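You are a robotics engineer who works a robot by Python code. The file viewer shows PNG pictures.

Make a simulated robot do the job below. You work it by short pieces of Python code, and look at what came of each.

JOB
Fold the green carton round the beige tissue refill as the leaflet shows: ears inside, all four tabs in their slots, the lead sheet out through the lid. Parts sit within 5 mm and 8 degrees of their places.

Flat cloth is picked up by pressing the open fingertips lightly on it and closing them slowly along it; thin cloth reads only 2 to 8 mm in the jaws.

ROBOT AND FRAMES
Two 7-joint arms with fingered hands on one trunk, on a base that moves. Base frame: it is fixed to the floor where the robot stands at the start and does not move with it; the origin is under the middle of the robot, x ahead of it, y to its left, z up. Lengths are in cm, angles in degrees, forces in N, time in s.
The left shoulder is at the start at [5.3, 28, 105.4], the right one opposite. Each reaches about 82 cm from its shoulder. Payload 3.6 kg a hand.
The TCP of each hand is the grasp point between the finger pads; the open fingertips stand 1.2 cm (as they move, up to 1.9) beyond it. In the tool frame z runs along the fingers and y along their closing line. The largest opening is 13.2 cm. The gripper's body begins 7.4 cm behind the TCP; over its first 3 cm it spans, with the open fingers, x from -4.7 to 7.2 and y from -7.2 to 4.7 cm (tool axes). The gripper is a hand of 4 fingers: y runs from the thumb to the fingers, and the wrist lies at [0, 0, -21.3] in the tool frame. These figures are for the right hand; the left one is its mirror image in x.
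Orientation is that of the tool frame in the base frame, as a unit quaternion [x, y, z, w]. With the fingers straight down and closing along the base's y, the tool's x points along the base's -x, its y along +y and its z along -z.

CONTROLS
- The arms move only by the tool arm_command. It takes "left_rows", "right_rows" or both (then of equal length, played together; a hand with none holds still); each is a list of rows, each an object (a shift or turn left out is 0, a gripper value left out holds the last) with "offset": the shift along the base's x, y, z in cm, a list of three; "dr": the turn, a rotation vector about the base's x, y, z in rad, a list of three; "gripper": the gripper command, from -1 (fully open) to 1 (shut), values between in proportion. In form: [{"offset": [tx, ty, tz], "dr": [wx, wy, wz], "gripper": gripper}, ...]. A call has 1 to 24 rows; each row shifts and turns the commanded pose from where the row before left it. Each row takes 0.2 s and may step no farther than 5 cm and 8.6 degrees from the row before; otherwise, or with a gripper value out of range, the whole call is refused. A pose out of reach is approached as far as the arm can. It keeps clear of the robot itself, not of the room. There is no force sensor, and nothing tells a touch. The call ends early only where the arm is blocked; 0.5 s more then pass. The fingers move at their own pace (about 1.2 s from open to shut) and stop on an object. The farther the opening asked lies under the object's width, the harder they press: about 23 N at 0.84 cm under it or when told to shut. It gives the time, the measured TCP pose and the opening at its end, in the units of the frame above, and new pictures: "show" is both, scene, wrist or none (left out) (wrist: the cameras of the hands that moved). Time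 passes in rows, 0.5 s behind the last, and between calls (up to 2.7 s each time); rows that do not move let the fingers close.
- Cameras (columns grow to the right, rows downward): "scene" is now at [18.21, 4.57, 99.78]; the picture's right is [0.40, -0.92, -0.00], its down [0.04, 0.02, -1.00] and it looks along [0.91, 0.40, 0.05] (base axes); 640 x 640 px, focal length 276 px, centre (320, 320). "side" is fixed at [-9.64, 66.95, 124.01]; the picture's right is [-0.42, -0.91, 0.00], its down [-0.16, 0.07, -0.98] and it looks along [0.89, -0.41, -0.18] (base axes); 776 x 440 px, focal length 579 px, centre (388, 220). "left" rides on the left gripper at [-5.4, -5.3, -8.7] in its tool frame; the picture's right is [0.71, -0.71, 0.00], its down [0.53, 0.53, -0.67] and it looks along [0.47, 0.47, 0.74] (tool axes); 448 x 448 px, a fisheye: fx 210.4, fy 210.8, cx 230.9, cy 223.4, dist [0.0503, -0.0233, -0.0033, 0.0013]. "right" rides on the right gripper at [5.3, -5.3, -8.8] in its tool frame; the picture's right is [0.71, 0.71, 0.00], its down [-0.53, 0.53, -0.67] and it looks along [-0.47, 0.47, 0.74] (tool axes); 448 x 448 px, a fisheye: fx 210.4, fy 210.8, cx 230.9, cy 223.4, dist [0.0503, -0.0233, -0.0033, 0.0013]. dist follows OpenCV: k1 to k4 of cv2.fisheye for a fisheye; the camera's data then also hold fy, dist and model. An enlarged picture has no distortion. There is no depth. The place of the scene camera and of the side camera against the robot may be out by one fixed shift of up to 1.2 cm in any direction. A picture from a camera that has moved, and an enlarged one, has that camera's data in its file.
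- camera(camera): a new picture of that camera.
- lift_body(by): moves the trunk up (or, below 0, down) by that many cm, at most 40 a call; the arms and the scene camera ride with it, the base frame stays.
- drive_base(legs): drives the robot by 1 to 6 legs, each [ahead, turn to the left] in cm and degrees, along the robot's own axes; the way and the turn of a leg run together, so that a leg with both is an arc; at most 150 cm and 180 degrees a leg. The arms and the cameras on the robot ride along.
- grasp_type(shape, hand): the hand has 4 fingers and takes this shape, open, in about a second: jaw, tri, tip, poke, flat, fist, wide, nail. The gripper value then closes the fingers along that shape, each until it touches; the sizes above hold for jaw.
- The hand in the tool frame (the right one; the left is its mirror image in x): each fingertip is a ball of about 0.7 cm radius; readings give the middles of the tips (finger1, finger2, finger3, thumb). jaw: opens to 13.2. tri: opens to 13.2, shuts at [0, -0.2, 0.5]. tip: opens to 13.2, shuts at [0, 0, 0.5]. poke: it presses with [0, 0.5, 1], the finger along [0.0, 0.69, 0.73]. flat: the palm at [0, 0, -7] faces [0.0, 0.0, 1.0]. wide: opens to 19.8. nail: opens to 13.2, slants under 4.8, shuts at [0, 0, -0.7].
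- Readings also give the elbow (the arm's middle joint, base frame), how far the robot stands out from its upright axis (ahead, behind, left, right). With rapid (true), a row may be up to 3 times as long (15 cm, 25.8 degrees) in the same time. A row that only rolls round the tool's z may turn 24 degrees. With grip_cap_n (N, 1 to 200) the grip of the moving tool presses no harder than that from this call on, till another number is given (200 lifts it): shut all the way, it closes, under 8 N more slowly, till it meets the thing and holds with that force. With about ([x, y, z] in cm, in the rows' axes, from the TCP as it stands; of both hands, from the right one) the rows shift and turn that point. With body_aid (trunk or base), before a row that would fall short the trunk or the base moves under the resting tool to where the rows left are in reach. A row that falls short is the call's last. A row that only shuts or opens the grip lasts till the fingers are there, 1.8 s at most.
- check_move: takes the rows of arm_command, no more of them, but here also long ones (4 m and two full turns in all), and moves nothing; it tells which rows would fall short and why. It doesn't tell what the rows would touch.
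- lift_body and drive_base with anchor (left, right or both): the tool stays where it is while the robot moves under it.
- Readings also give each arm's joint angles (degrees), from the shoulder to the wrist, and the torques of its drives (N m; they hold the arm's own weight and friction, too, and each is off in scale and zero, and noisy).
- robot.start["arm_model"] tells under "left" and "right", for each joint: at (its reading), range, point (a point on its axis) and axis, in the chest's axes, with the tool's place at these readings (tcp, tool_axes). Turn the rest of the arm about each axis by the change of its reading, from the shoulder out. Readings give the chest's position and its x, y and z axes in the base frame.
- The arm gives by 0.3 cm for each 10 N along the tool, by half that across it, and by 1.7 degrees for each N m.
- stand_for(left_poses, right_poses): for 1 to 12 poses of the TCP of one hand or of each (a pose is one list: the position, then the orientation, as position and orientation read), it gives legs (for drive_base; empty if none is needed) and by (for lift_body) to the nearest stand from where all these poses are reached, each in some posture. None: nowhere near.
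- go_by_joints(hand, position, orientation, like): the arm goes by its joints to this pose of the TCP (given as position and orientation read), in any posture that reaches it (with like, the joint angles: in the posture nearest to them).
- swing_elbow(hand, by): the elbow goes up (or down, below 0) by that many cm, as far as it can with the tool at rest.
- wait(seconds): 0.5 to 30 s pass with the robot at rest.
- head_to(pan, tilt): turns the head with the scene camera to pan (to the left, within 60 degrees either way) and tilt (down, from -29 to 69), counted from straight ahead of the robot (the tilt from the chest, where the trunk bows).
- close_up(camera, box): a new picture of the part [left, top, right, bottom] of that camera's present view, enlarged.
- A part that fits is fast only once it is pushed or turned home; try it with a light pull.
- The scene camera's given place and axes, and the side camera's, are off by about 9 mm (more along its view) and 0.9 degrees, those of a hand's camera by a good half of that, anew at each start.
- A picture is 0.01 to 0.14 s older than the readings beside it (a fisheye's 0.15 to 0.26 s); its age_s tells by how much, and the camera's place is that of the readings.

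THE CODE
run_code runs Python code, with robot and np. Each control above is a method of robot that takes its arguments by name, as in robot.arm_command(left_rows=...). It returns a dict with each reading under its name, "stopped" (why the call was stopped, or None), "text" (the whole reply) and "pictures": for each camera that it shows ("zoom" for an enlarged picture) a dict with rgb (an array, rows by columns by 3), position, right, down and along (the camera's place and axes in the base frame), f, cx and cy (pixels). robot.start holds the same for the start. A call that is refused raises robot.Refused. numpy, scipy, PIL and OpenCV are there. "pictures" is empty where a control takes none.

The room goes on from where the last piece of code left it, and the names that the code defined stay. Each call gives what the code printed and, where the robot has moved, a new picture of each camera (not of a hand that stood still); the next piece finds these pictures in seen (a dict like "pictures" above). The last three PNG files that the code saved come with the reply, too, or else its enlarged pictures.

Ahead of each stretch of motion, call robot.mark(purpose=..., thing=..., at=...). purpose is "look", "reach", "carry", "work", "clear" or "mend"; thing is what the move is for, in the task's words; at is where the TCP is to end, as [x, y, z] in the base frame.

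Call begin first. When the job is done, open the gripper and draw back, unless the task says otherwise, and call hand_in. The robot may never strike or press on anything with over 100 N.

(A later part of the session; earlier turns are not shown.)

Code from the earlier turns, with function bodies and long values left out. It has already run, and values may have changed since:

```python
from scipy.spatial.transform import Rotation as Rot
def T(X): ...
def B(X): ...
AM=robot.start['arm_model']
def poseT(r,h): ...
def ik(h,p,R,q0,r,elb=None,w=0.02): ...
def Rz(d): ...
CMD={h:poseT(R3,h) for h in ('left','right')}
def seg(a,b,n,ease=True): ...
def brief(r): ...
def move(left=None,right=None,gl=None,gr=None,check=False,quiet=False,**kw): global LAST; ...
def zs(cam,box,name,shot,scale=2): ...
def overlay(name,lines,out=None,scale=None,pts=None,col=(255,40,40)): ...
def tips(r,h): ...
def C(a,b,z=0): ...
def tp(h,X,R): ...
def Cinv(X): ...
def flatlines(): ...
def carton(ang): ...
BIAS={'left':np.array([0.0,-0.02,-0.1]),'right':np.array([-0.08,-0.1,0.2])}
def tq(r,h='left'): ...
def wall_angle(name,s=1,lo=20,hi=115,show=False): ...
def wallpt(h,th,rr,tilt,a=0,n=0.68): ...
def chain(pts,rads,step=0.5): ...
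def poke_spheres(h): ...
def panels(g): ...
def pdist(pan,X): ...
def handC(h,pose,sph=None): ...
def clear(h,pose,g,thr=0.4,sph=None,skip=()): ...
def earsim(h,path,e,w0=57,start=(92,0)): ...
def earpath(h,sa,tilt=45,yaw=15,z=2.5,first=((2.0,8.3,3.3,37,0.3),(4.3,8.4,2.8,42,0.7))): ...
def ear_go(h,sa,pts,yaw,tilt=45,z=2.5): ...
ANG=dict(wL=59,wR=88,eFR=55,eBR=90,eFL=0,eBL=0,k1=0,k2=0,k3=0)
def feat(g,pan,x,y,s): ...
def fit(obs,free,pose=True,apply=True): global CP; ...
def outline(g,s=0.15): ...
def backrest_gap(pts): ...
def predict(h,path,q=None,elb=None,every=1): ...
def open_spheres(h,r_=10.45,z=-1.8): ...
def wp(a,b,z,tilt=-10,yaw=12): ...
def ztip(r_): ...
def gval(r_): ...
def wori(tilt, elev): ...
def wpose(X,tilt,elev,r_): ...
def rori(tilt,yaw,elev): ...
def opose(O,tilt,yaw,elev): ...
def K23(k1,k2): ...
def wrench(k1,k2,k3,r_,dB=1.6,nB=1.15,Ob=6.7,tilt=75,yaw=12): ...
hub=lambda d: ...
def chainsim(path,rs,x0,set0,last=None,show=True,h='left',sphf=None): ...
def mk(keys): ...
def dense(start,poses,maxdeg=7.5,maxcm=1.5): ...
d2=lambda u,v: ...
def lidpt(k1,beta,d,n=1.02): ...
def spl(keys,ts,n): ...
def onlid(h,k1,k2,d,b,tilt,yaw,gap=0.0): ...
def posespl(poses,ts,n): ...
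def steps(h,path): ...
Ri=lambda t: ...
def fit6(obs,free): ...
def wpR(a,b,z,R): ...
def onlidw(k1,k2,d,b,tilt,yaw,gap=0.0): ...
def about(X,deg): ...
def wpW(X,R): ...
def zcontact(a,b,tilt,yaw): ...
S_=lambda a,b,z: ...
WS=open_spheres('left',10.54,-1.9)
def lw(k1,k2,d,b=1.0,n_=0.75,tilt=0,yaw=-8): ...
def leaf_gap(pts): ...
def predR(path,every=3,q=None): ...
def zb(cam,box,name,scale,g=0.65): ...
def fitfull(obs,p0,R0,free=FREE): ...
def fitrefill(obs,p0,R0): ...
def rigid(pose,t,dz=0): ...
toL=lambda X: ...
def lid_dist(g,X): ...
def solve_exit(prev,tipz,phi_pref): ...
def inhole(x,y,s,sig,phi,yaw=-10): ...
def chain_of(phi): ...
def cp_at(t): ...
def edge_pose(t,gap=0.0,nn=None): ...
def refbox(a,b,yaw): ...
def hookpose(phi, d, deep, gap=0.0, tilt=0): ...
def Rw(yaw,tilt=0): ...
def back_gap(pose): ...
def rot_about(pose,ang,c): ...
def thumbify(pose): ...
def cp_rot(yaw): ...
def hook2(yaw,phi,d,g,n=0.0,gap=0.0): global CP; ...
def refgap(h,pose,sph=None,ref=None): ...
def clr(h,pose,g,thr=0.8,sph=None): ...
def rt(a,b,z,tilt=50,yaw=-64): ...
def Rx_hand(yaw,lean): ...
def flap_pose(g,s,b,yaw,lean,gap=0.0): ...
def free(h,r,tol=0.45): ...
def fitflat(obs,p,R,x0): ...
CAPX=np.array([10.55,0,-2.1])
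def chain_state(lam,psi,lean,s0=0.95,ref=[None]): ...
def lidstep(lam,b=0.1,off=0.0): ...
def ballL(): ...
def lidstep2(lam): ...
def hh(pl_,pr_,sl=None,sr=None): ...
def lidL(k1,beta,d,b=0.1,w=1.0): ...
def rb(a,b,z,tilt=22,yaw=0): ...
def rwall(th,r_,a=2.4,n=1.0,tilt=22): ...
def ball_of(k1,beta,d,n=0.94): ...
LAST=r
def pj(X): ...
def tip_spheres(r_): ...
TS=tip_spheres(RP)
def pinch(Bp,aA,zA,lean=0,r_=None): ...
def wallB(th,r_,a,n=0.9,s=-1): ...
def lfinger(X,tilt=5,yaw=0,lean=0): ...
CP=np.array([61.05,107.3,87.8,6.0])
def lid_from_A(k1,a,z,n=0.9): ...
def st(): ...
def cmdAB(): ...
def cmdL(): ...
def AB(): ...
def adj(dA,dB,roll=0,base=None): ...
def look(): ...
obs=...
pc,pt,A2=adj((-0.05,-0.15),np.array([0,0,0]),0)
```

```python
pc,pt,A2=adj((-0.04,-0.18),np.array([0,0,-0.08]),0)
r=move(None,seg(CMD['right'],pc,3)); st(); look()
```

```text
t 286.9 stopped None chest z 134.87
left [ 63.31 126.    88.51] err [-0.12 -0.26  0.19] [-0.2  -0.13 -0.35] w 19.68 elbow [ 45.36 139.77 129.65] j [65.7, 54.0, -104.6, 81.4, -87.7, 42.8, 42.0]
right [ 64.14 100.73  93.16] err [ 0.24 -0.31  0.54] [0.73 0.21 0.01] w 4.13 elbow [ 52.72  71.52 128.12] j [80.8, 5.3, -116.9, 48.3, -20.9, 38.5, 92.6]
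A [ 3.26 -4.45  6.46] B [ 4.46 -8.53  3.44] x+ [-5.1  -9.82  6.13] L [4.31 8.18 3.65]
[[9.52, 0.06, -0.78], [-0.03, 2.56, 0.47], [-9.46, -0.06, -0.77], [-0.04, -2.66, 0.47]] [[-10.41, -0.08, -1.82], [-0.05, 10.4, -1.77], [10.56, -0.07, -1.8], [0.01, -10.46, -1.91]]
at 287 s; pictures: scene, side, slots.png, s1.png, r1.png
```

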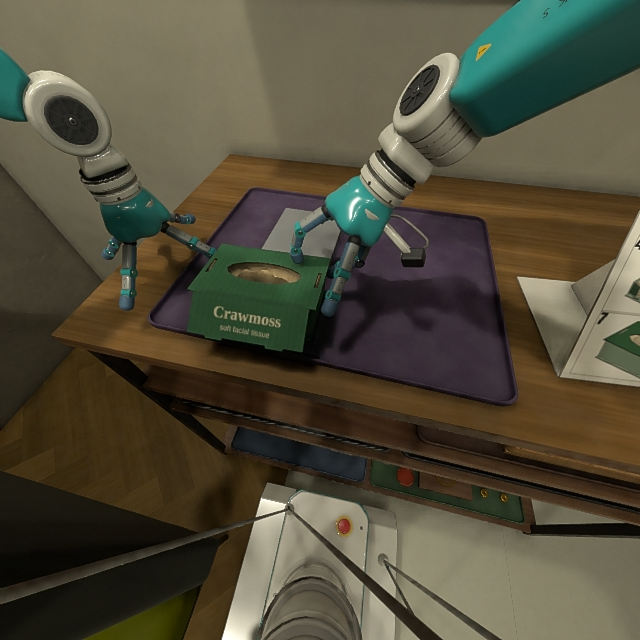

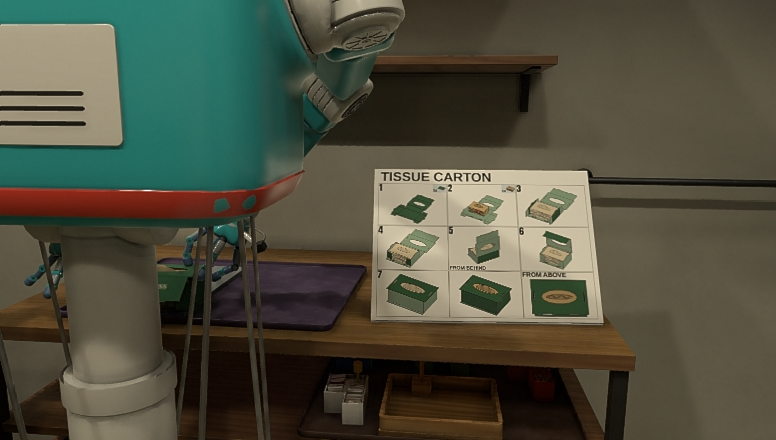

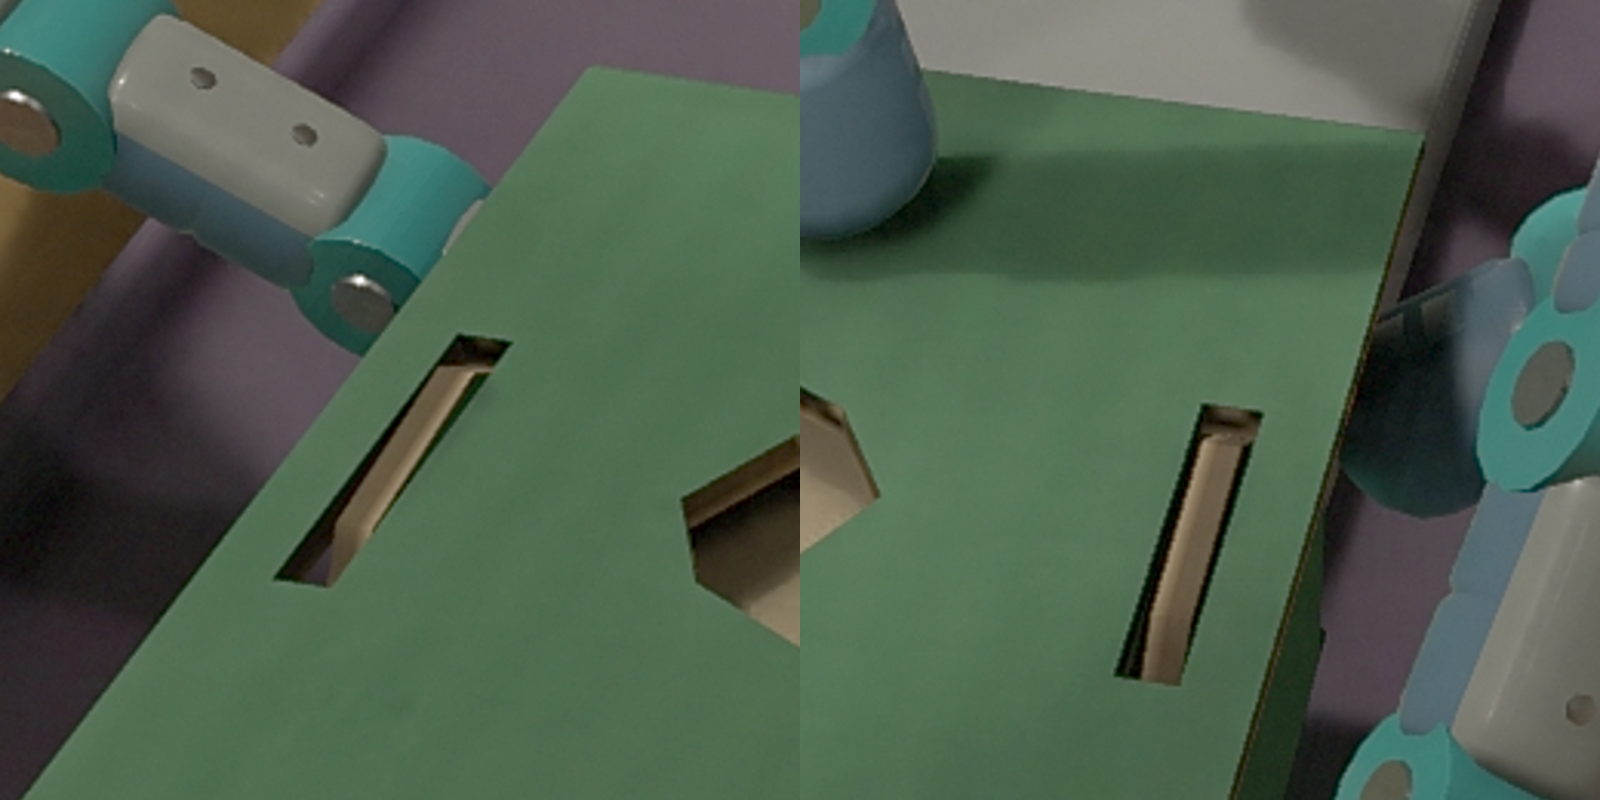

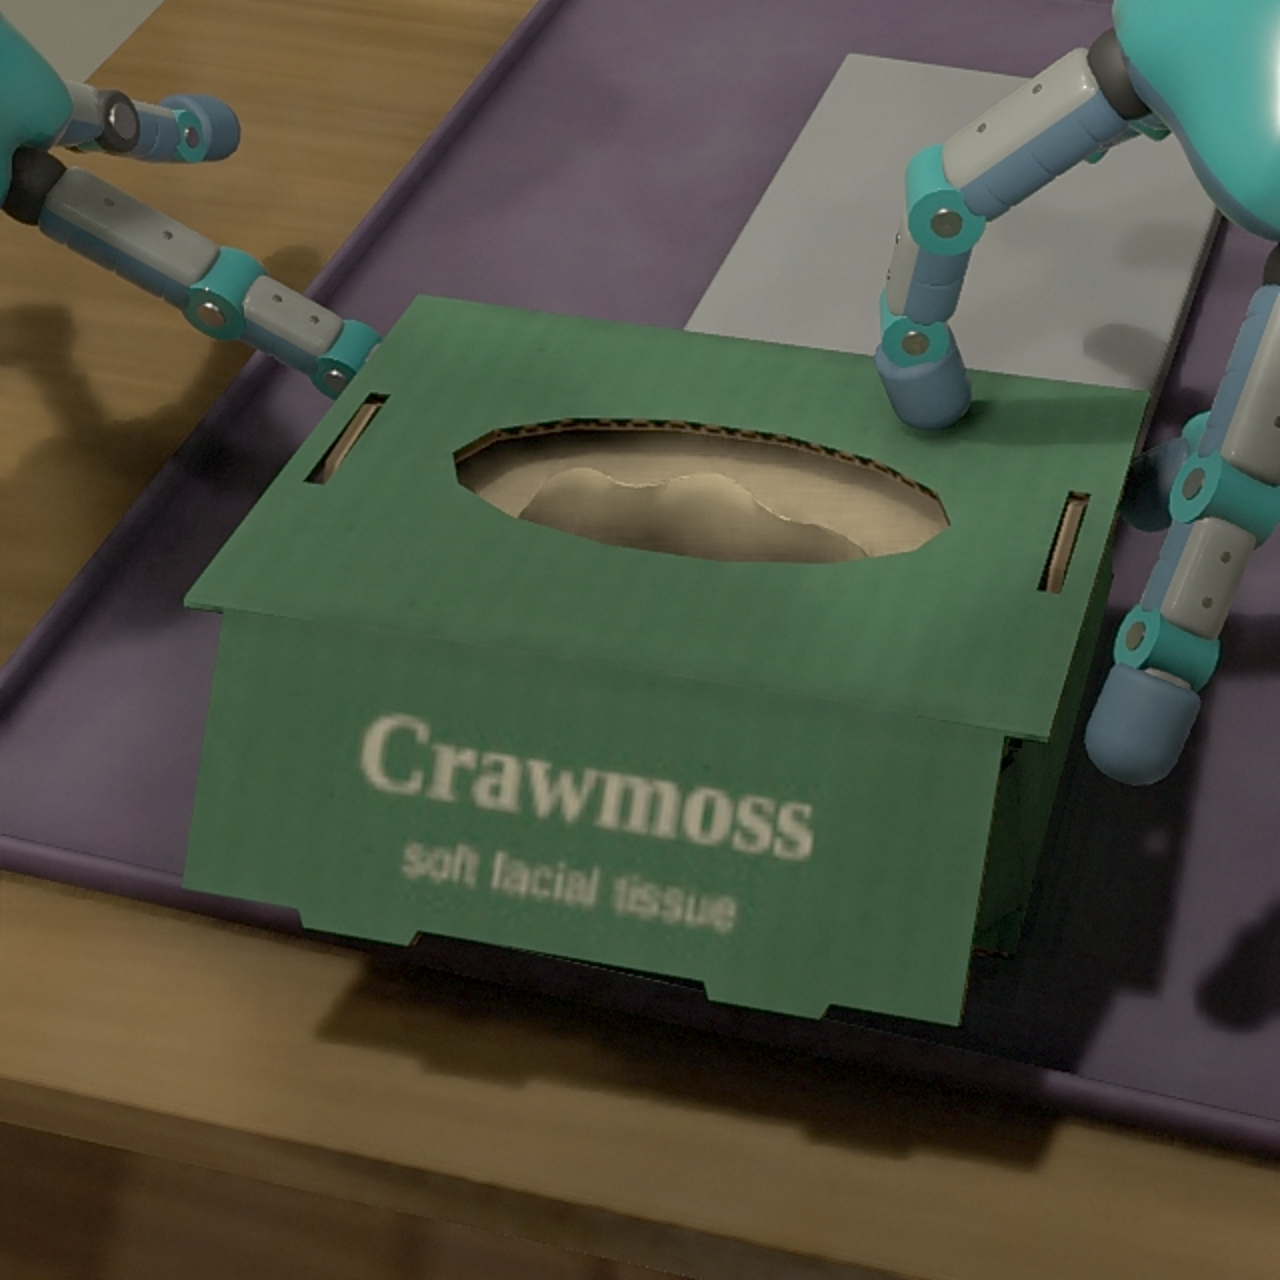

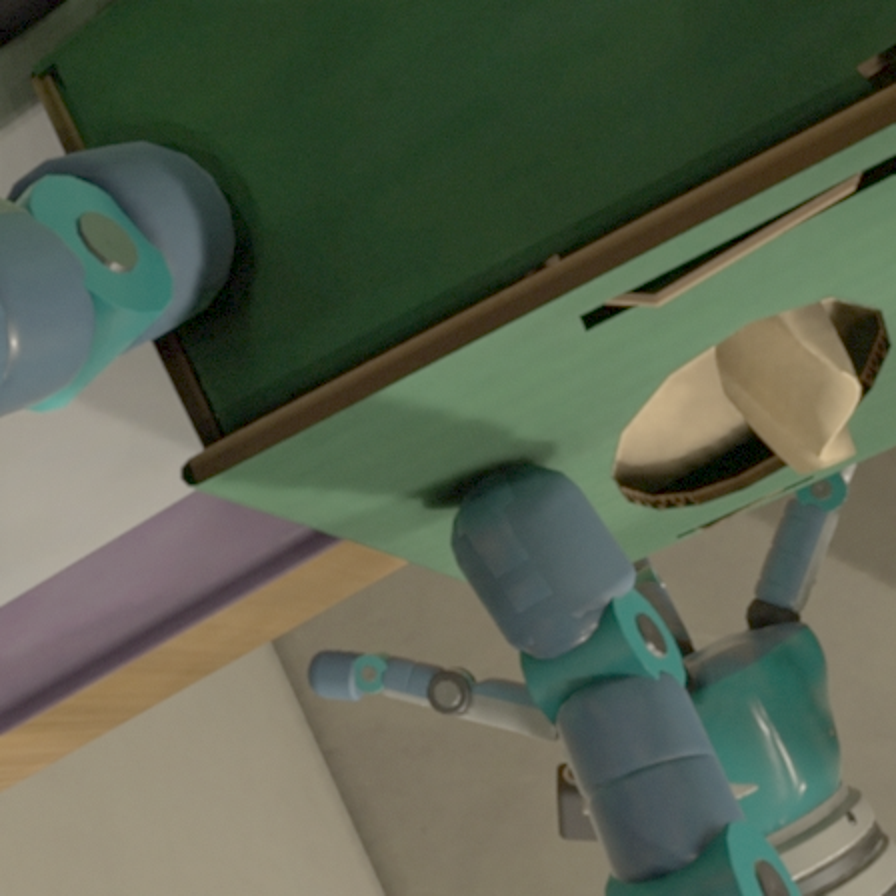

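```python
obs=[('s1','lid',10.47,8.42,-0.15,184,598),('s1','lid',10.47,-8.42,-0.15,1048,736),('s1','lid',-0.05,-8.42,-0.15,1146,392),('s1','lid',-0.05,8.42,-0.15,417,295),
('s1','flap',5.39,7.62,-0.15,182,887),('s1','flap',5.39,-7.62,-0.15,960,1026),
('s1','base',-5.91,-7.72,-0.15,1016,957),('s1','lid',6.76,7.84,-0.15,304,481),('s1','lid',3.75,7.84,-0.15,371,394),('s1','lid',6.76,-7.84,-0.15,1060,594),('s1','lid',3.75,-7.84,-0.15,1090,494)]
fit(obs,['k1','k2','k3']); print('beta',180-ANG['k1']-ANG['k2'])
S,N=open_spheres('left',6.05,0.5); print(S[N=='f2'].round(2)); print(S[N=='palm'].round(1),S[N=='cam'].round(1))
print(LAST['text'][-1500:])
```

```text
pose [ 60.02 107.34  87.8    1.61] {'k1': 89.6, 'k2': 85.7, 'k3': 42.5} res [0.6 1.5 1.8 2.1 0.2 1.4 1.7 1.2 1.4 0.6 1.4]
beta 4.6307411701067736
[[ 0.    3.7  -7.9   0.75]
 [ 0.    4.02 -7.45  0.75]
 [ 0.    4.35 -7.    0.75]
 [ 0.    4.67 -6.55  0.75]
 [ 0.    5.   -6.1   0.75]
 [ 0.    5.32 -5.65  0.75]
 [ 0.    5.64 -5.2   0.75]
 [ 0.    5.97 -4.75  0.75]
 [ 0.    6.29 -4.3   0.75]
 [ 0.    6.29 -4.3   0.7 ]
 [ 0.    6.22 -3.78  0.7 ]
 [ 0.    6.16 -3.27  0.7 ]
 [ 0.    6.1  -2.75  0.7 ]
 [ 0.    6.03 -2.23  0.7 ]
 [ 0.    5.96 -1.72  0.7 ]
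 [ 0.    5.9  -1.2   0.7 ]
 [ 0.    6.11 -0.52  0.85]
 [ 0.    6.14 -0.2   0.85]
 [ 0.    6.17  0.13  0.85]
 [ 0.    6.2   0.45  0.85]]
[[  0.    0.  -11.    4.2]] [[-5.4 -5.4 -9.6  1.9]]
time_s: 286.9
left_position: [117.83, 77.46, 88.51]
left_orientation: [-0.53, 0.847, -0.025, -0.038]
left_grip_width: 19.68
left_shape: wide
left_fingertips: [[-10.41, -0.08, -1.82], [-0.05, 10.4, -1.77], [10.56, -0.07, -1.8], [0.01, -10.46, -1.91]]
left_joint angles: [65.7, 54.0, -104.6, 81.4, -87.7, 42.8, 42.0]
left_joint torques: [13.36, 3.94, 3.81, 0.59, 0.15, -0.2, 0.1]
left_elbow: [109.17, 98.36, 129.65]
right_position: [105.91, 55.17, 93.16]
right_orientation: [0.099, 0.948, 0.303, 0.026]
right_grip_width: 4.13
right_shape: tip
right_fingertips: [[9.52, 0.06, -0.78], [-0.03, 2.56, 0.47], [-9.46, -0.06, -0.77], [-0.04, -2.66, 0.47]]
right_joint angles: [80.8, 5.3, -116.9, 48.3, -20.9, 38.5, 92.6]
right_joint torques: [8.6, -0.5, 2.48, 0.36, -0.48, -0.02, 0.01]
right_elbow: [81.42, 35.58, 128.12]
right joints allow a turn about the tool's z of: [100.0, -280.0]
trunk travel left (down, up): [-62.5, 5.1]
robot x, y, heading: [62.41, 69.93, -28.6]
stands out: [56.6, 25.0, 54.7, 35.2]
chest position: [62.35, 69.98, 134.87]
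chest axes: [[0.8793, -0.4762, -0.0011], [0.4762, 0.8793, 0.0002], [0.0009, -0.0007, 1.0]]
head pan, tilt: [12.1, 52.0]
at 287 s; pictures: none, as the robot has not moved
```

```python
def tipL(r_):
    S,N=open_spheres('left',r_,0.5); S2,N2=open_spheres('left',9.3,-0.62)
    m=np.isin(N,['f2','th','palm','cam']); m2=np.isin(N2,['fx+','fx-'])
    return np.concatenate([S[m],S2[m2]]),np.concatenate([N[m],N2[m2]])
def lpinch(F,rF,pitch,roll):
    p=np.radians(pitch); q=np.radians(roll); y=np.array([-np.cos(p),0,-np.sin(p)]); z=np.array([np.sin(p),0,-np.cos(p)])*np.cos(q)+np.array([0,-np.sin(q),0])
    R=Rz(CP[3])@np.c_[np.cross(y,z),y,z]; return (C(*F)-R@[0,rF,0.5]-BIAS['left'],R)
def flapball(phi,r_,beta=4.3,n=0.88,b=5.0):
    K3=K23(ANG['k1'],180-ANG['k1']-beta)[1]; t=np.radians(phi)
    return np.array([K3[0]-r_*np.cos(t)-n*np.sin(t),b,K3[1]-r_*np.sin(t)+n*np.cos(t)])
rtrue=poseT(LAST,'right'); rtrue=(rtrue[0]-BIAS['right'],rtrue[1])
q=np.array(LAST['left_joint angles'])
for phi,r_,n_,rF,pit in [(38,4.6,2.4,7.3,17),(38,4.6,0.88,7.3,17),(50,4.6,0.88,7.3,17),(60,4.6,0.88,7.3,17),(68,4.6,0.88,7.3,15),(72,4.6,0.88,7.3,11),(80,4.5,0.88,6.7,12),(90,4.4,0.88,6.3,13)]:
    F=flapball(phi,r_,n=n_); pl=lpinch(F,rF,pit,24); g=dict(ANG); g.update(k3=phi+4.3,k2=180-ANG['k1']-4.3,eFL=max(35,phi),eFR=max(42,phi))
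    S=tipL(rF); tp=[Cinv(pl[0]+BIAS['left']+pl[1]@np.array(t)).round(1) for t in ([0,-rF,0.5],[9.65,0,-1],[-9.65,0,-1])]
    q,e,ea,pts=ik('left',pl[0],pl[1],q,LAST)
    print(phi,'F',F.round(2),'th,in,out',tp,clr('left',pl,g,0.6,S),refgap('left',pl,S),'hh',hh(pl,rtrue,S,TS)); print('    ',q.round(0),round(e,2),'elbow',pts[3],'gap',round(backrest_gap(pts),1))
print(AM['left']['range'])
```

```text
38 F [-10.24   5.     5.22] th,in,out [array([3.7, 5. , 9.5]), array([-4.8, -3.2, 12.4]), array([-2.5, 14.4,  4.9])] {} {} hh 6.8
     [  49.   63.  -83.  117. -131.   39.   74.] 0.0 elbow [ 39.12 144.4  126.87] gap 14.8
38 F [-9.3   5.    4.02] th,in,out [array([4.7, 5. , 8.3]), array([-3.9, -3.2, 11.2]), array([-1.6, 14.4,  3.7])] {'f2-flap': -0.02} {} hh 5.8
     [  49.   61.  -84.  114. -130.   37.   72.] 0.0 elbow [ 39.59 143.84 126.28] gap 14.6
50 F [-8.77  5.    3.2 ] th,in,out [array([5.2, 5. , 7.5]), array([-3.3, -3.2, 10.4]), array([-1. , 14.4,  2.9])] {'f2-flap': 0.0} {} hh 5.2
     [  49.   60.  -84.  112. -130.   36.   71.] 0.0 elbow [ 39.86 143.47 125.86] gap 14.4
60 F [-8.2   5.    2.62] th,in,out [array([5.8, 5. , 6.9]), array([-2.8, -3.2,  9.8]), array([-0.5, 14.4,  2.3])] {'f2-flap': 0.02} {} hh 4.5
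     [  49.   59.  -85.  110. -129.   35.   70.] 0.0 elbow [ 40.16 143.13 125.6 ] gap 14.4
68 F [-7.67  5.    2.22] th,in,out [array([6.4, 5. , 6. ]), array([-2. , -3.2,  9.2]), array([ 0. , 14.4,  1.6])] {'th-back': 0.52, 'th-lid': 0.53, 'f2-flap': 0.03} {} hh 3.6
     [  51.   58.  -86.  106. -123.   34.   67.] 0.0 elbow [ 40.96 142.52 125.72] gap 14.7
72 F [-7.39  5.    2.06] th,in,out [array([6.9, 5. , 4.8]), array([-1.2, -3.2,  8.6]), array([ 0.3, 14.4,  0.9])] {'th-back': 0.55, 'f2-flap': 0.03, 'fx--tray': 1.45} {'fx+': 0.59} hh 2.8
     [  53.   56.  -87.  102. -113.   34.   60.] 0.0 elbow [ 41.93 141.72 125.86] gap 15.1
80 F [-6.78  5.    1.88] th,in,out [array([6.3, 5. , 4.7]), array([-1.3, -3.2,  8.5]), array([ 0.3, 14.4,  0.8])] {'th-back': -0.07, 'th-lid': -0.0, 'f2-flap': 0.04, 'fx--tray': 1.29} {'fx+': 0.4} hh 2.9
     [  52.   56.  -87.  103. -116.   34.   61.] 0.0 elbow [ 41.72 141.8  125.61] gap 14.9
90 F [-6.01  5.    1.76] th,in,out [array([6.3, 5. , 4.6]), array([-1.1, -3.2,  8.3]), array([ 0.7, 14.4,  0.7])] {'f2-eFL': 0.37, 'th-eBL': 0.57, 'th-back': -0.13, 'th-lid': -0.05, 'f2-flap': 0.04, 'fx--tray': 1.2} {'fx+': 0.28, 'f2': 0.27} hh 2.6
     [  51.   56.  -87.  102. -117.   34.   62.] 0.0 elbow [ 41.67 141.76 125.43] gap 14.8
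[[-66.0, 170.0], [-23.0, 147.0], [-147.0, 147.0], [2.0, 144.0], [-164.0, 164.0], [-115.0, 115.0], [-172.0, 172.0]]
at 287 s; pictures: none, as the robot has not moved
```

```python
p=robot.camera(camera='scene')['pictures']['scene']
def rayT(u,v):
    d=p['along']+p['right']*(u-p['cx'])/p['f']+p['down']*(v-p['cy'])/p['f']; return T(p['position']),T(p['position']+d)-T(p['position'])
for uv in [(75,350),(2,428),(105,280),(2,167),(50,225)]:
    o,d=rayT(*uv); print(uv,'floor hit',(o+d*(-o[2]/d[2])).round(0), 'at z=125', (o+d*((125-o[2])/d[2])).round(0))
roll=27
F0=flapball(38,4.6,n=1.7); pre=lpinch(F0,7.3,17,roll)
cur=CMD['left']
# retreat: the wall finger draws back up and to the left while the hand starts to roll
Rm=Rot.from_rotvec(Rot.from_matrix(pre[1]@cur[1].T).as_rotvec()*0.55).as_matrix()@cur[1]
mid=(C(3.0,11.0,10.0)-Rm@CAPX-BIAS['left'],Rm)
k1_=(cur[0]+Rz(CP[3])@[0,1.2,1.0],cur[1])
path1=posespl([cur,k1_,mid],[0,3,9],9)
g=dict(ANG)
for i,p_ in enumerate(path1): print(i,Cinv(p_[0]+BIAS['left']+p_[1]@CAPX).round(1),Cinv(p_[0]+BIAS['left']+p_[1]@[-10.5,0,-1.8]).round(1),clr('left',p_,g,0.6,WS))
print(steps('left',path1)); q=predict('left',path1,every=4)
print('after shape',[Cinv(mid[0]+BIAS['left']+mid[1]@np.array(t)).round(1) for t in ([0,7.3,0.5],[0,-7.3,0.5],[9.65,0,-1],[-9.65,0,-1])],clr('left',mid,g,1.0,tipL(7.3)))
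print('pre',[Cinv(pre[0]+BIAS['left']+pre[1]@np.array(t)).round(1) for t in ([0,7.3,0.5],[0,-7.3,0.5],[9.65,0,-1],[-9.65,0,-1])])
```

```text
(75, 350) floor hit [ 78. 233.  -0.] at z=125 [ 33.  88. 125.]
(2, 428) floor hit [ 39. 233.   0.] at z=125 [ 35.  88. 125.]
(105, 280) floor hit [126. 253.   0.] at z=125 [ 31.  87. 125.]
(2, 167) floor hit [237. 461.   0.] at z=125 [ 27.  78. 125.]
(50, 225) floor hit [167. 335.   0.] at z=125 [ 30.  84. 125.]
0 [4.4 8.8 3.9] [ 3.3 29.7  1.8] {'fx+-wL': 0.12, 'fx+-eBL': 0.3, 'fx+-back': 0.46, 'fx+-lid': 0.44}
1 [4.4 9.2 4.3] [ 3.3 30.1  2.1] {'fx+-wL': 0.54, 'fx+-lid': 0.41}
2 [4.4 9.5 4.7] [ 3.3 30.4  2.5] {'fx+-lid': 0.37}
3 [4.3 9.7 5.2] [ 3.3 30.6  2.9] {'fx+-lid': 0.4}
4 [4.2 9.9 5.9] [ 3.4 30.8  3.1] {}
5 [ 4.  10.2  6.7] [ 3.4 30.9  3.3] {}
6 [ 3.7 10.4  7.7] [ 3.5 31.   3.4] {}
7 [ 3.4 10.7  8.8] [ 3.7 31.1  3.5] {}
8 [ 3. 11. 10.] [ 3.9 31.   3.6] {}
[0.7 4.1]
0 [  65.   54. -104.   80.  -87.   43.   40.] elbow [ 45.38 139.62 129.71] err 0.0 gap 17.7
4 [  66.   58. -103.   83.  -86.   42.   38.] elbow [ 44.37 141.08 130.92] err 0.0 gap 18.0
8 [ 61.  67. -98.  90. -80.  32.  25.] elbow [ 40.6  144.61 131.76] err 0.0 gap 17.9
after shape [array([-3.4, 20.3,  3.3]), array([11. , 20.4,  5.7]), array([ 3.2, 11.5,  8.7]), array([ 4. , 30. ,  3.1])] {}
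pre [array([-9.8,  5. ,  4.7]), array([4.2, 5. , 8.9]), array([-4.5, -2.9, 12.3]), array([-1.9, 14.3,  3.9])]
at 287 s; pictures: none, as the robot has not moved
```

```python
Rm=Rot.from_rotvec(Rot.from_matrix(pre[1]@cur[1].T).as_rotvec()*0.6).as_matrix()@cur[1]
mid=(C(0.0,10.6,11.0)-Rm@CAPX-BIAS['left'],Rm)
k1_=(cur[0]+Rz(CP[3])@[-0.1,1.4,1.0],cur[1])
path1=posespl([cur,k1_,mid],[0,3,9],9)
for i,p_ in enumerate(path1): print(i,clr('left',p_,g,0.5,WS))
print(steps('left',path1))
robot.mark(purpose='reach',thing='front flap of the carton',at=list(B(mid[0])))
r=move(path1,None)
LAST=robot.grasp_type(shape='tip',hand='left'); brief(LAST); print(LAST['left_fingertips'])
print([Cinv(t).round(1) for t in tips(LAST,'left')])
look()
```

```text
0 {'fx+-wL': 0.27, 'fx+-eBL': 0.45}
1 {}
2 {}
3 {'fx+-lid': 0.42}
4 {}
5 {}
6 {}
7 {}
8 {}
[1.2 4.5]
t 289.8 stopped None chest z 134.87
left [ 60.25 127.42  93.51] err [-0.16 -0.11  0.03] [ 0.29 -0.25 -0.  ] w 19.62 elbow [ 38.82 146.14 133.44] j [62.0, 71.9, -100.7, 99.5, -88.3, 28.4, 33.7]
right [ 64.13 100.84  93.19] err [ 0.23 -0.21  0.57] [0.73 0.21 0.01] w 4.15 elbow [ 52.72  71.52 128.12] j [80.8, 5.2, -116.9, 48.2, -20.9, 38.5, 92.6]
t 290.7 stopped None chest z 134.87
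left [ 60.31 127.3   93.57] err [-0.1  -0.23  0.09] [ 0.29 -0.25 -0.  ] w 13.17 elbow [ 39.11 146.25 133.32] j [62.0, 71.8, -100.7, 99.3, -88.3, 28.3, 33.7]
right [ 64.13 100.85  93.19] err [ 0.23 -0.2   0.57] [0.73 0.21 0.01] w 4.15 elbow [ 52.72  71.52 128.12] j [80.8, 5.2, -116.9, 48.2, -20.9, 38.5, 92.6]
[[-9.69, 0.02, -1.05], [0.02, 7.46, 0.47], [9.76, 0.04, -0.99], [0.01, -7.32, 0.49]]
[array([ 1.1, 29.5,  3.8]), array([-6.4, 19.7,  4. ]), array([ 0.1, 11. ,  9.6]), array([ 8.1, 19.8,  6.6])]
at 291 s; pictures: scene, left, side, slots.png, s1.png, r1.png
```

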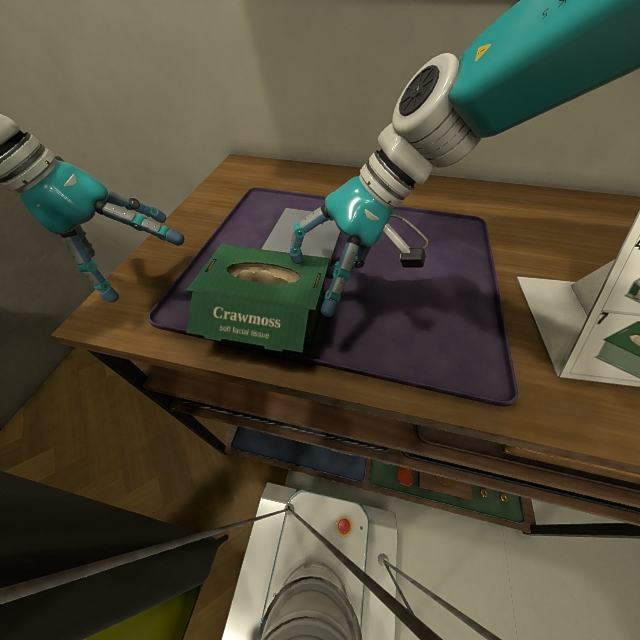

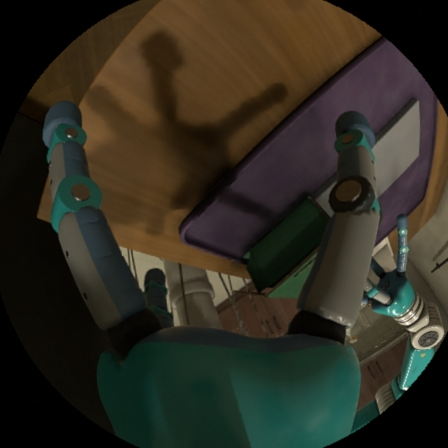

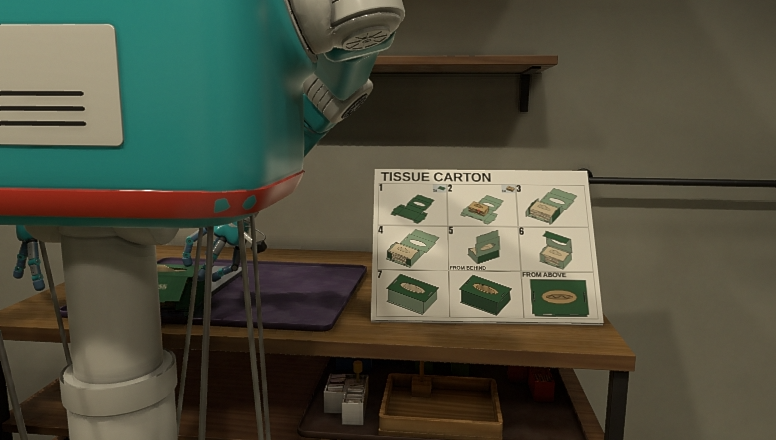

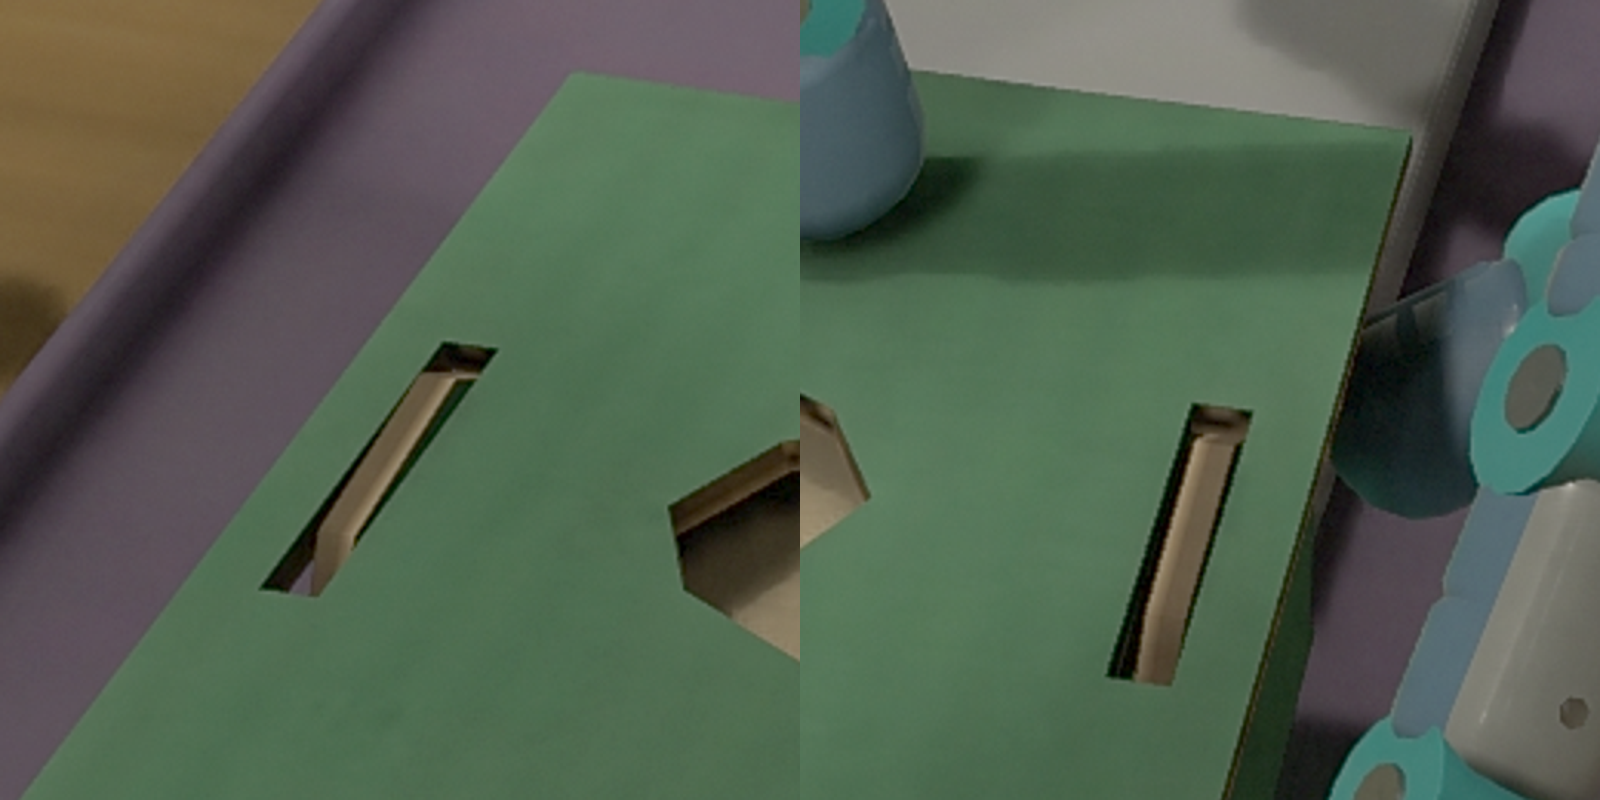

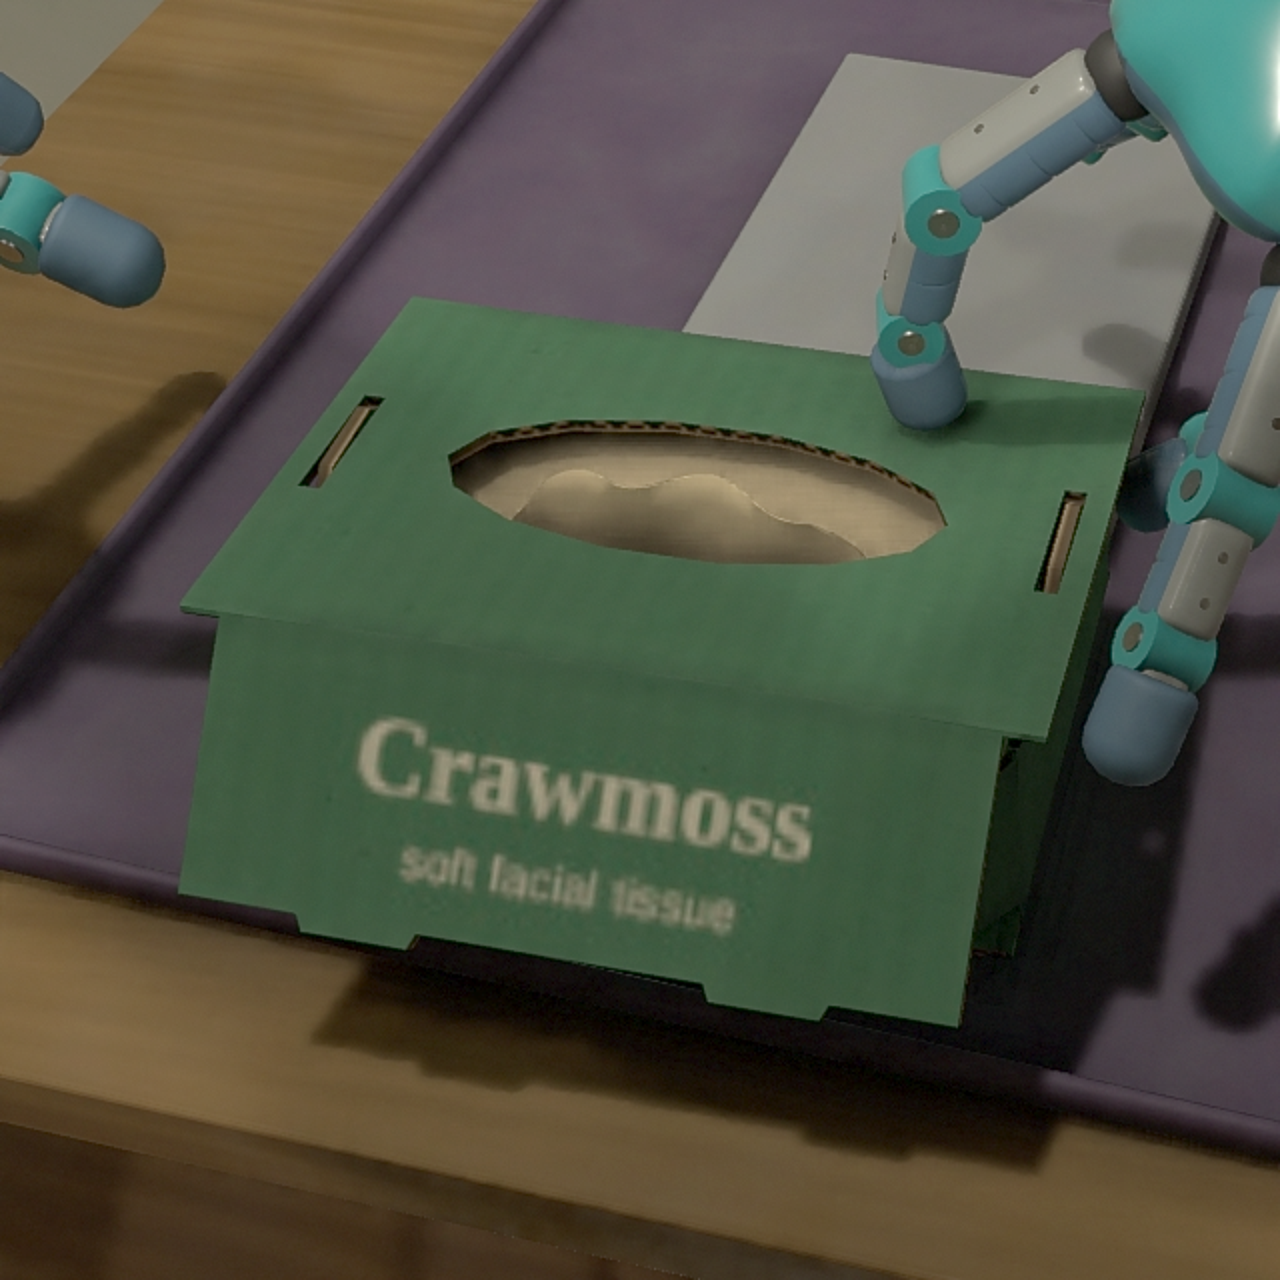

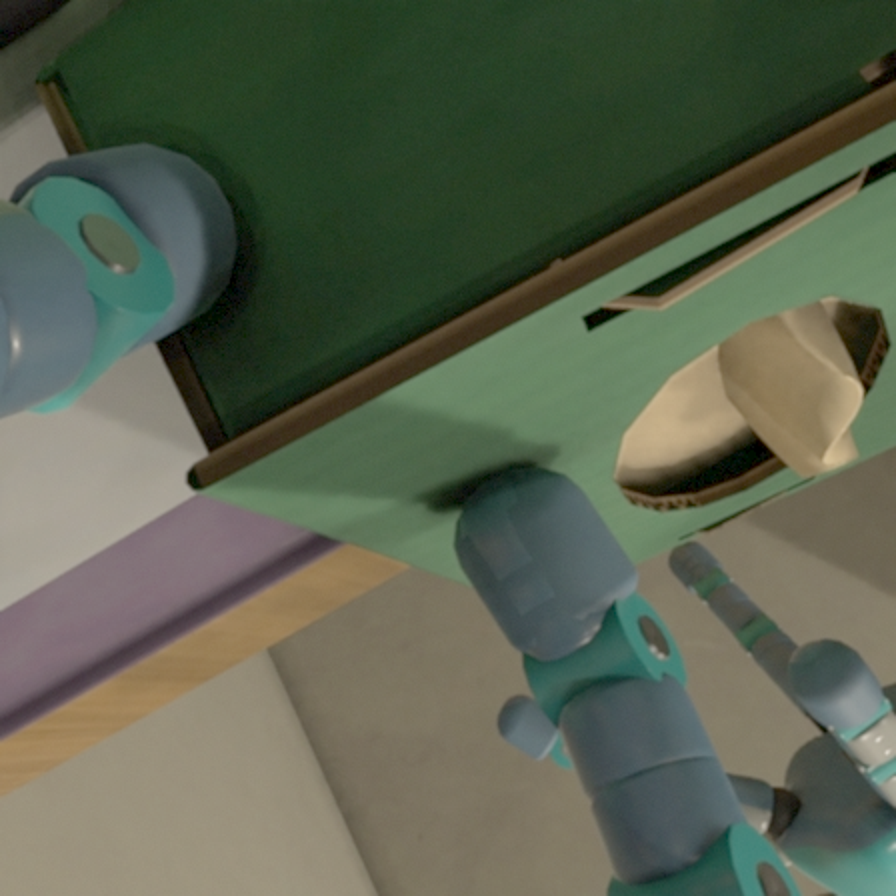

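```python
obs=[('s1','lid',10.47,8.42,-0.15,180,602),('s1','lid',10.47,-8.42,-0.15,1046,736),('s1','lid',-0.05,-8.42,-0.15,1143,391),('s1','lid',-0.05,8.42,-0.15,411,297),
('s1','flap',5.39,7.62,-0.15,178,892),('s1','flap',5.39,-7.62,-0.15,960,1027),
('s1','base',-5.91,-7.72,-0.15,1014,957),('s1','lid',6.76,7.84,-0.15,299,485),('s1','lid',3.75,7.84,-0.15,365,397),('s1','lid',6.76,-7.84,-0.15,1058,594),('s1','lid',3.75,-7.84,-0.15,1086,494)]
fit(obs,['k1','k2','k3']); print('beta',180-ANG['k1']-ANG['k2'])
zb('left',[220,180,360,320],'l1',2,0.45); overlay('l1',outline(ANG,-0.15),out='a',scale=2)
```

```text
pose [ 59.96 107.39  87.8    1.99] {'k1': 89.6, 'k2': 85.9, 'k3': 42.0} res [0.8 1.5 1.  2.1 0.2 1.6 1.3 1.  1.4 1.  1.2]
beta 4.572716070912591
at 291 s; pictures: l1.png, a.png
```

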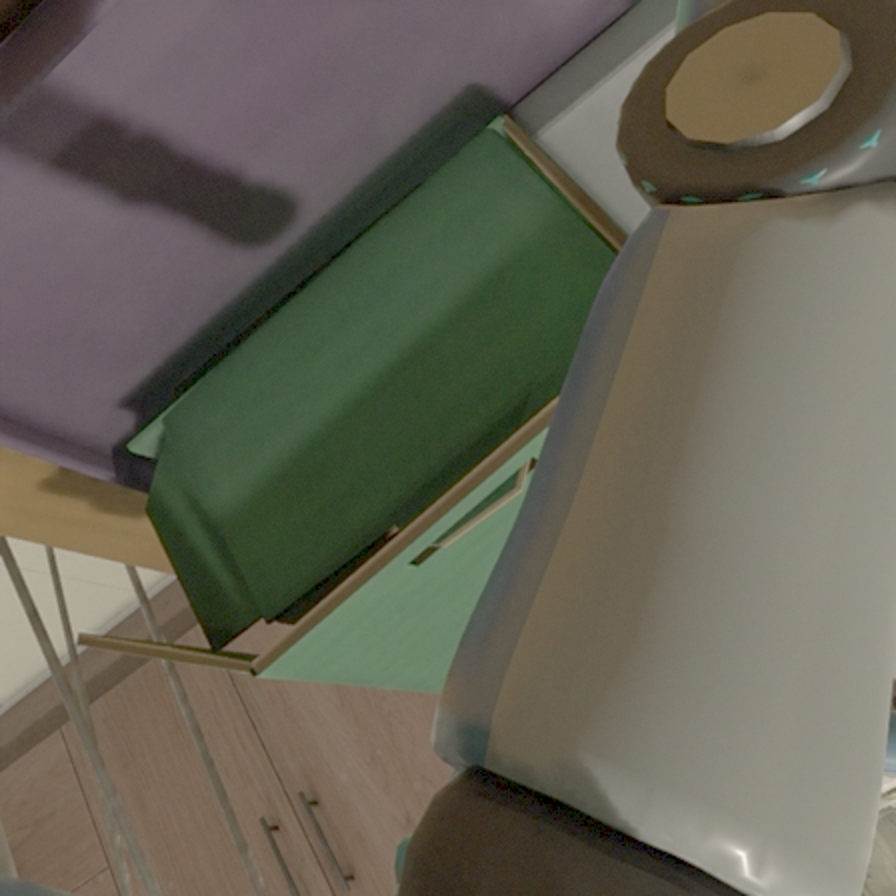

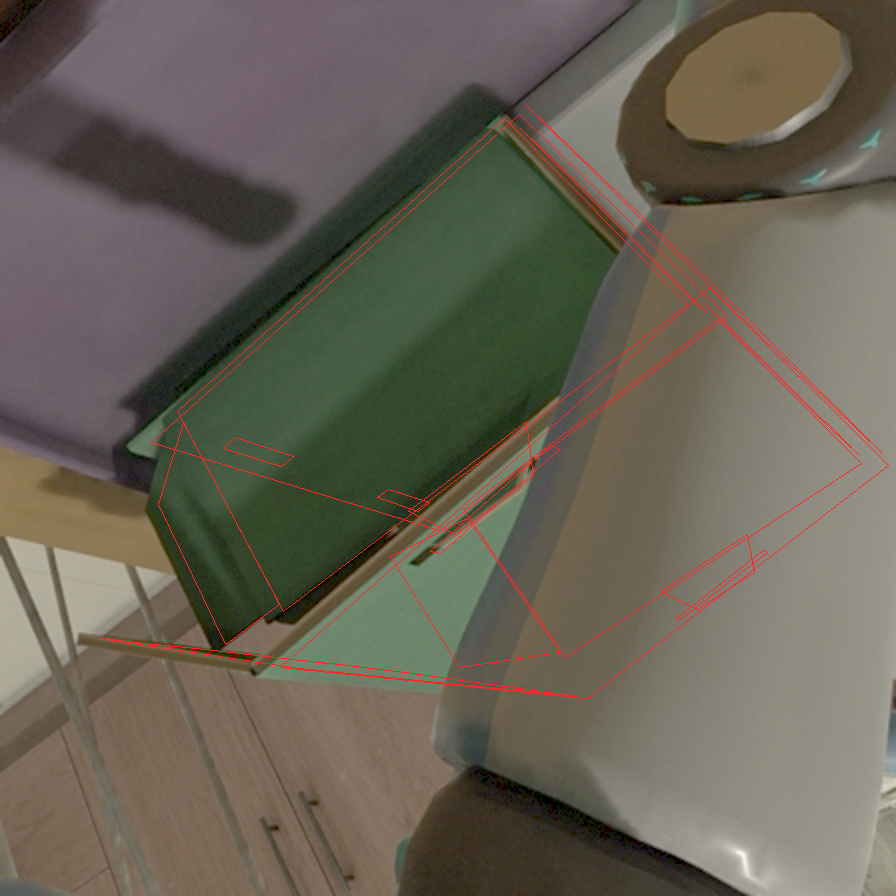

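```python
roll=27; cur=CMD['left']
pre=lpinch(flapball(37.5,4.85,beta=4.5,n=1.7),7.3,17,roll)
kf=lpinch([-10.3,10.5,5.6],7.3,16,roll-2)
pa=posespl([cur,kf,pre],[0,7,12],12)
pb=[]
for i in range(1,10):
    s=i/9; ph=37.5+(54-37.5)*max(0,(s-0.3)/0.7); n_=0.88+0.82*max(0,1-s/0.3)
    pb.append(lpinch(flapball(ph,4.85-0.12*max(0,(s-0.3)/0.7),beta=4.5,n=n_),7.3,17,roll))
g=dict(ANG); S=tipL(7.3)
for i,p_ in enumerate(pa): print(i,clr('left',p_,g,0.8,S),hh(p_,rtrue,S,TS),end='; ')
print(steps('left',pa+pb)); predict('left',pa+pb,every=5)
move(pa+pb,None,check=True)
```

```text
0 {} 13.1; 1 {} 12.3; 2 {} 11.7; 3 {} 11.2; 4 {} 10.7; 5 {} 10.1; 6 {} 9.5; 7 {} 8.8; 8 {} 8.3; 9 {} 7.7; 10 {} 7.2; 11 {'f2-flap': 0.77} 6.8; [1.8 1.7]
0 [  62.   72. -101.  102.  -91.   26.   37.] elbow [ 38.74 146.13 133.53] err 0.0 gap 18.6
5 [  56.   73.  -94.  115. -119.   26.   63.] elbow [ 37.56 146.68 132.02] err 0.0 gap 17.6
10 [  52.   65.  -89.  116. -130.   31.   73.] elbow [ 39.11 144.94 128.49] err 0.0 gap 15.8
15 [  51.   62.  -89.  113. -130.   30.   73.] elbow [ 39.97 143.94 127.33] err 0.0 gap 15.3
20 [  52.   61.  -90.  110. -129.   29.   72.] elbow [ 40.41 143.47 126.98] err 0.0 gap 15.3
every row is in reach
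left fingertips at the last pose, as now bent (base frame): [[111.7, 76.0, 89.8], [100.3, 71.6, 90.6], [101.3, 62.0, 98.2], [112.7, 64.9, 94.9]]
at 291 s; pictures: scene, side
```

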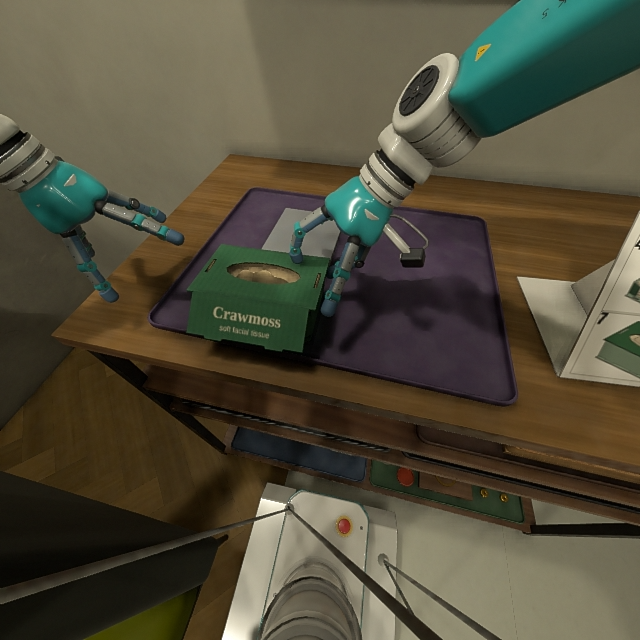

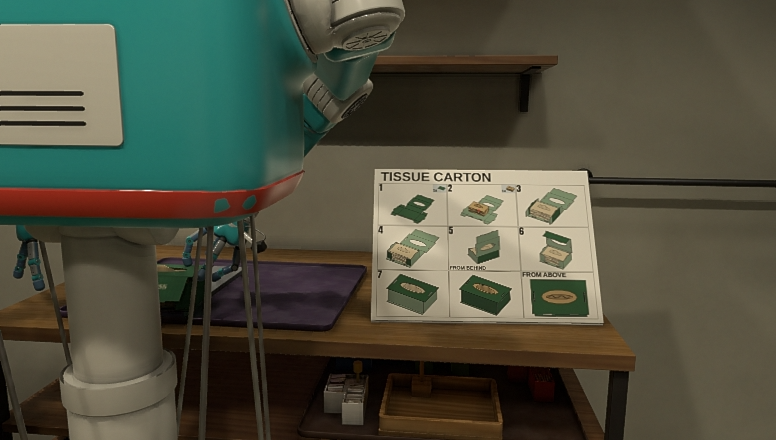

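```python
robot.mark(purpose='work',thing='front flap of the carton (fold down over the front ears)',at=list(B(pb[-1][0])))
r=move(pa+pb,None)
def st2():
    t=[Cinv(x).round(2) for x in tips(LAST,'right')]; l=[Cinv(x).round(2) for x in tips(LAST,'left')]; print('A',t[1],'B',t[3],'| F',l[1],'TH',l[3],'in',l[2],'out',l[0]); print(LAST['right_fingertips'],LAST['left_fingertips'])
st2()
def look2():
    zb('scene',[160,235,350,355],'s1',2,0.65); zb('left',[120,130,340,350],'l1',2,0.45); zb('right',[190,40,410,260],'r1',2,0.5)
look2()
```

```text
t 295.4 stopped None chest z 134.88
left [ 57.61 112.47  93.6 ] err [-0.48 -0.28  0.47] [-0.31  1.3  -0.11] w 13.17 elbow [ 41.04 143.37 127.82] j [54.4, 61.4, -92.2, 111.4, -127.3, 28.3, 73.1]
right [ 64.1  100.86  93.2 ] err [ 0.2  -0.18  0.58] [ 0.66  0.1  -0.13] w 4.14 elbow [ 52.82  71.67 127.92] j [80.7, 5.1, -116.9, 47.9, -20.9, 38.5, 92.6]
A [ 3.22 -4.33  6.53] B [ 4.38 -8.5   3.48] | F [-9.57  5.02  3.43] TH [4.96 5.01 7.25] in [-3.61 -2.97 10.89] out [-1.17 14.17  2.46]
[[9.52, 0.06, -0.78], [0.02, 2.64, 0.49], [-9.46, -0.06, -0.77], [0.03, -2.65, 0.48]] [[-9.61, -0.06, -1.03], [0.0, 7.76, 0.32], [9.65, 0.0, -0.97], [-0.11, -7.26, 0.54]]
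at 296 s; pictures: scene, left, side, s1.png, l1.png, r1.png
```

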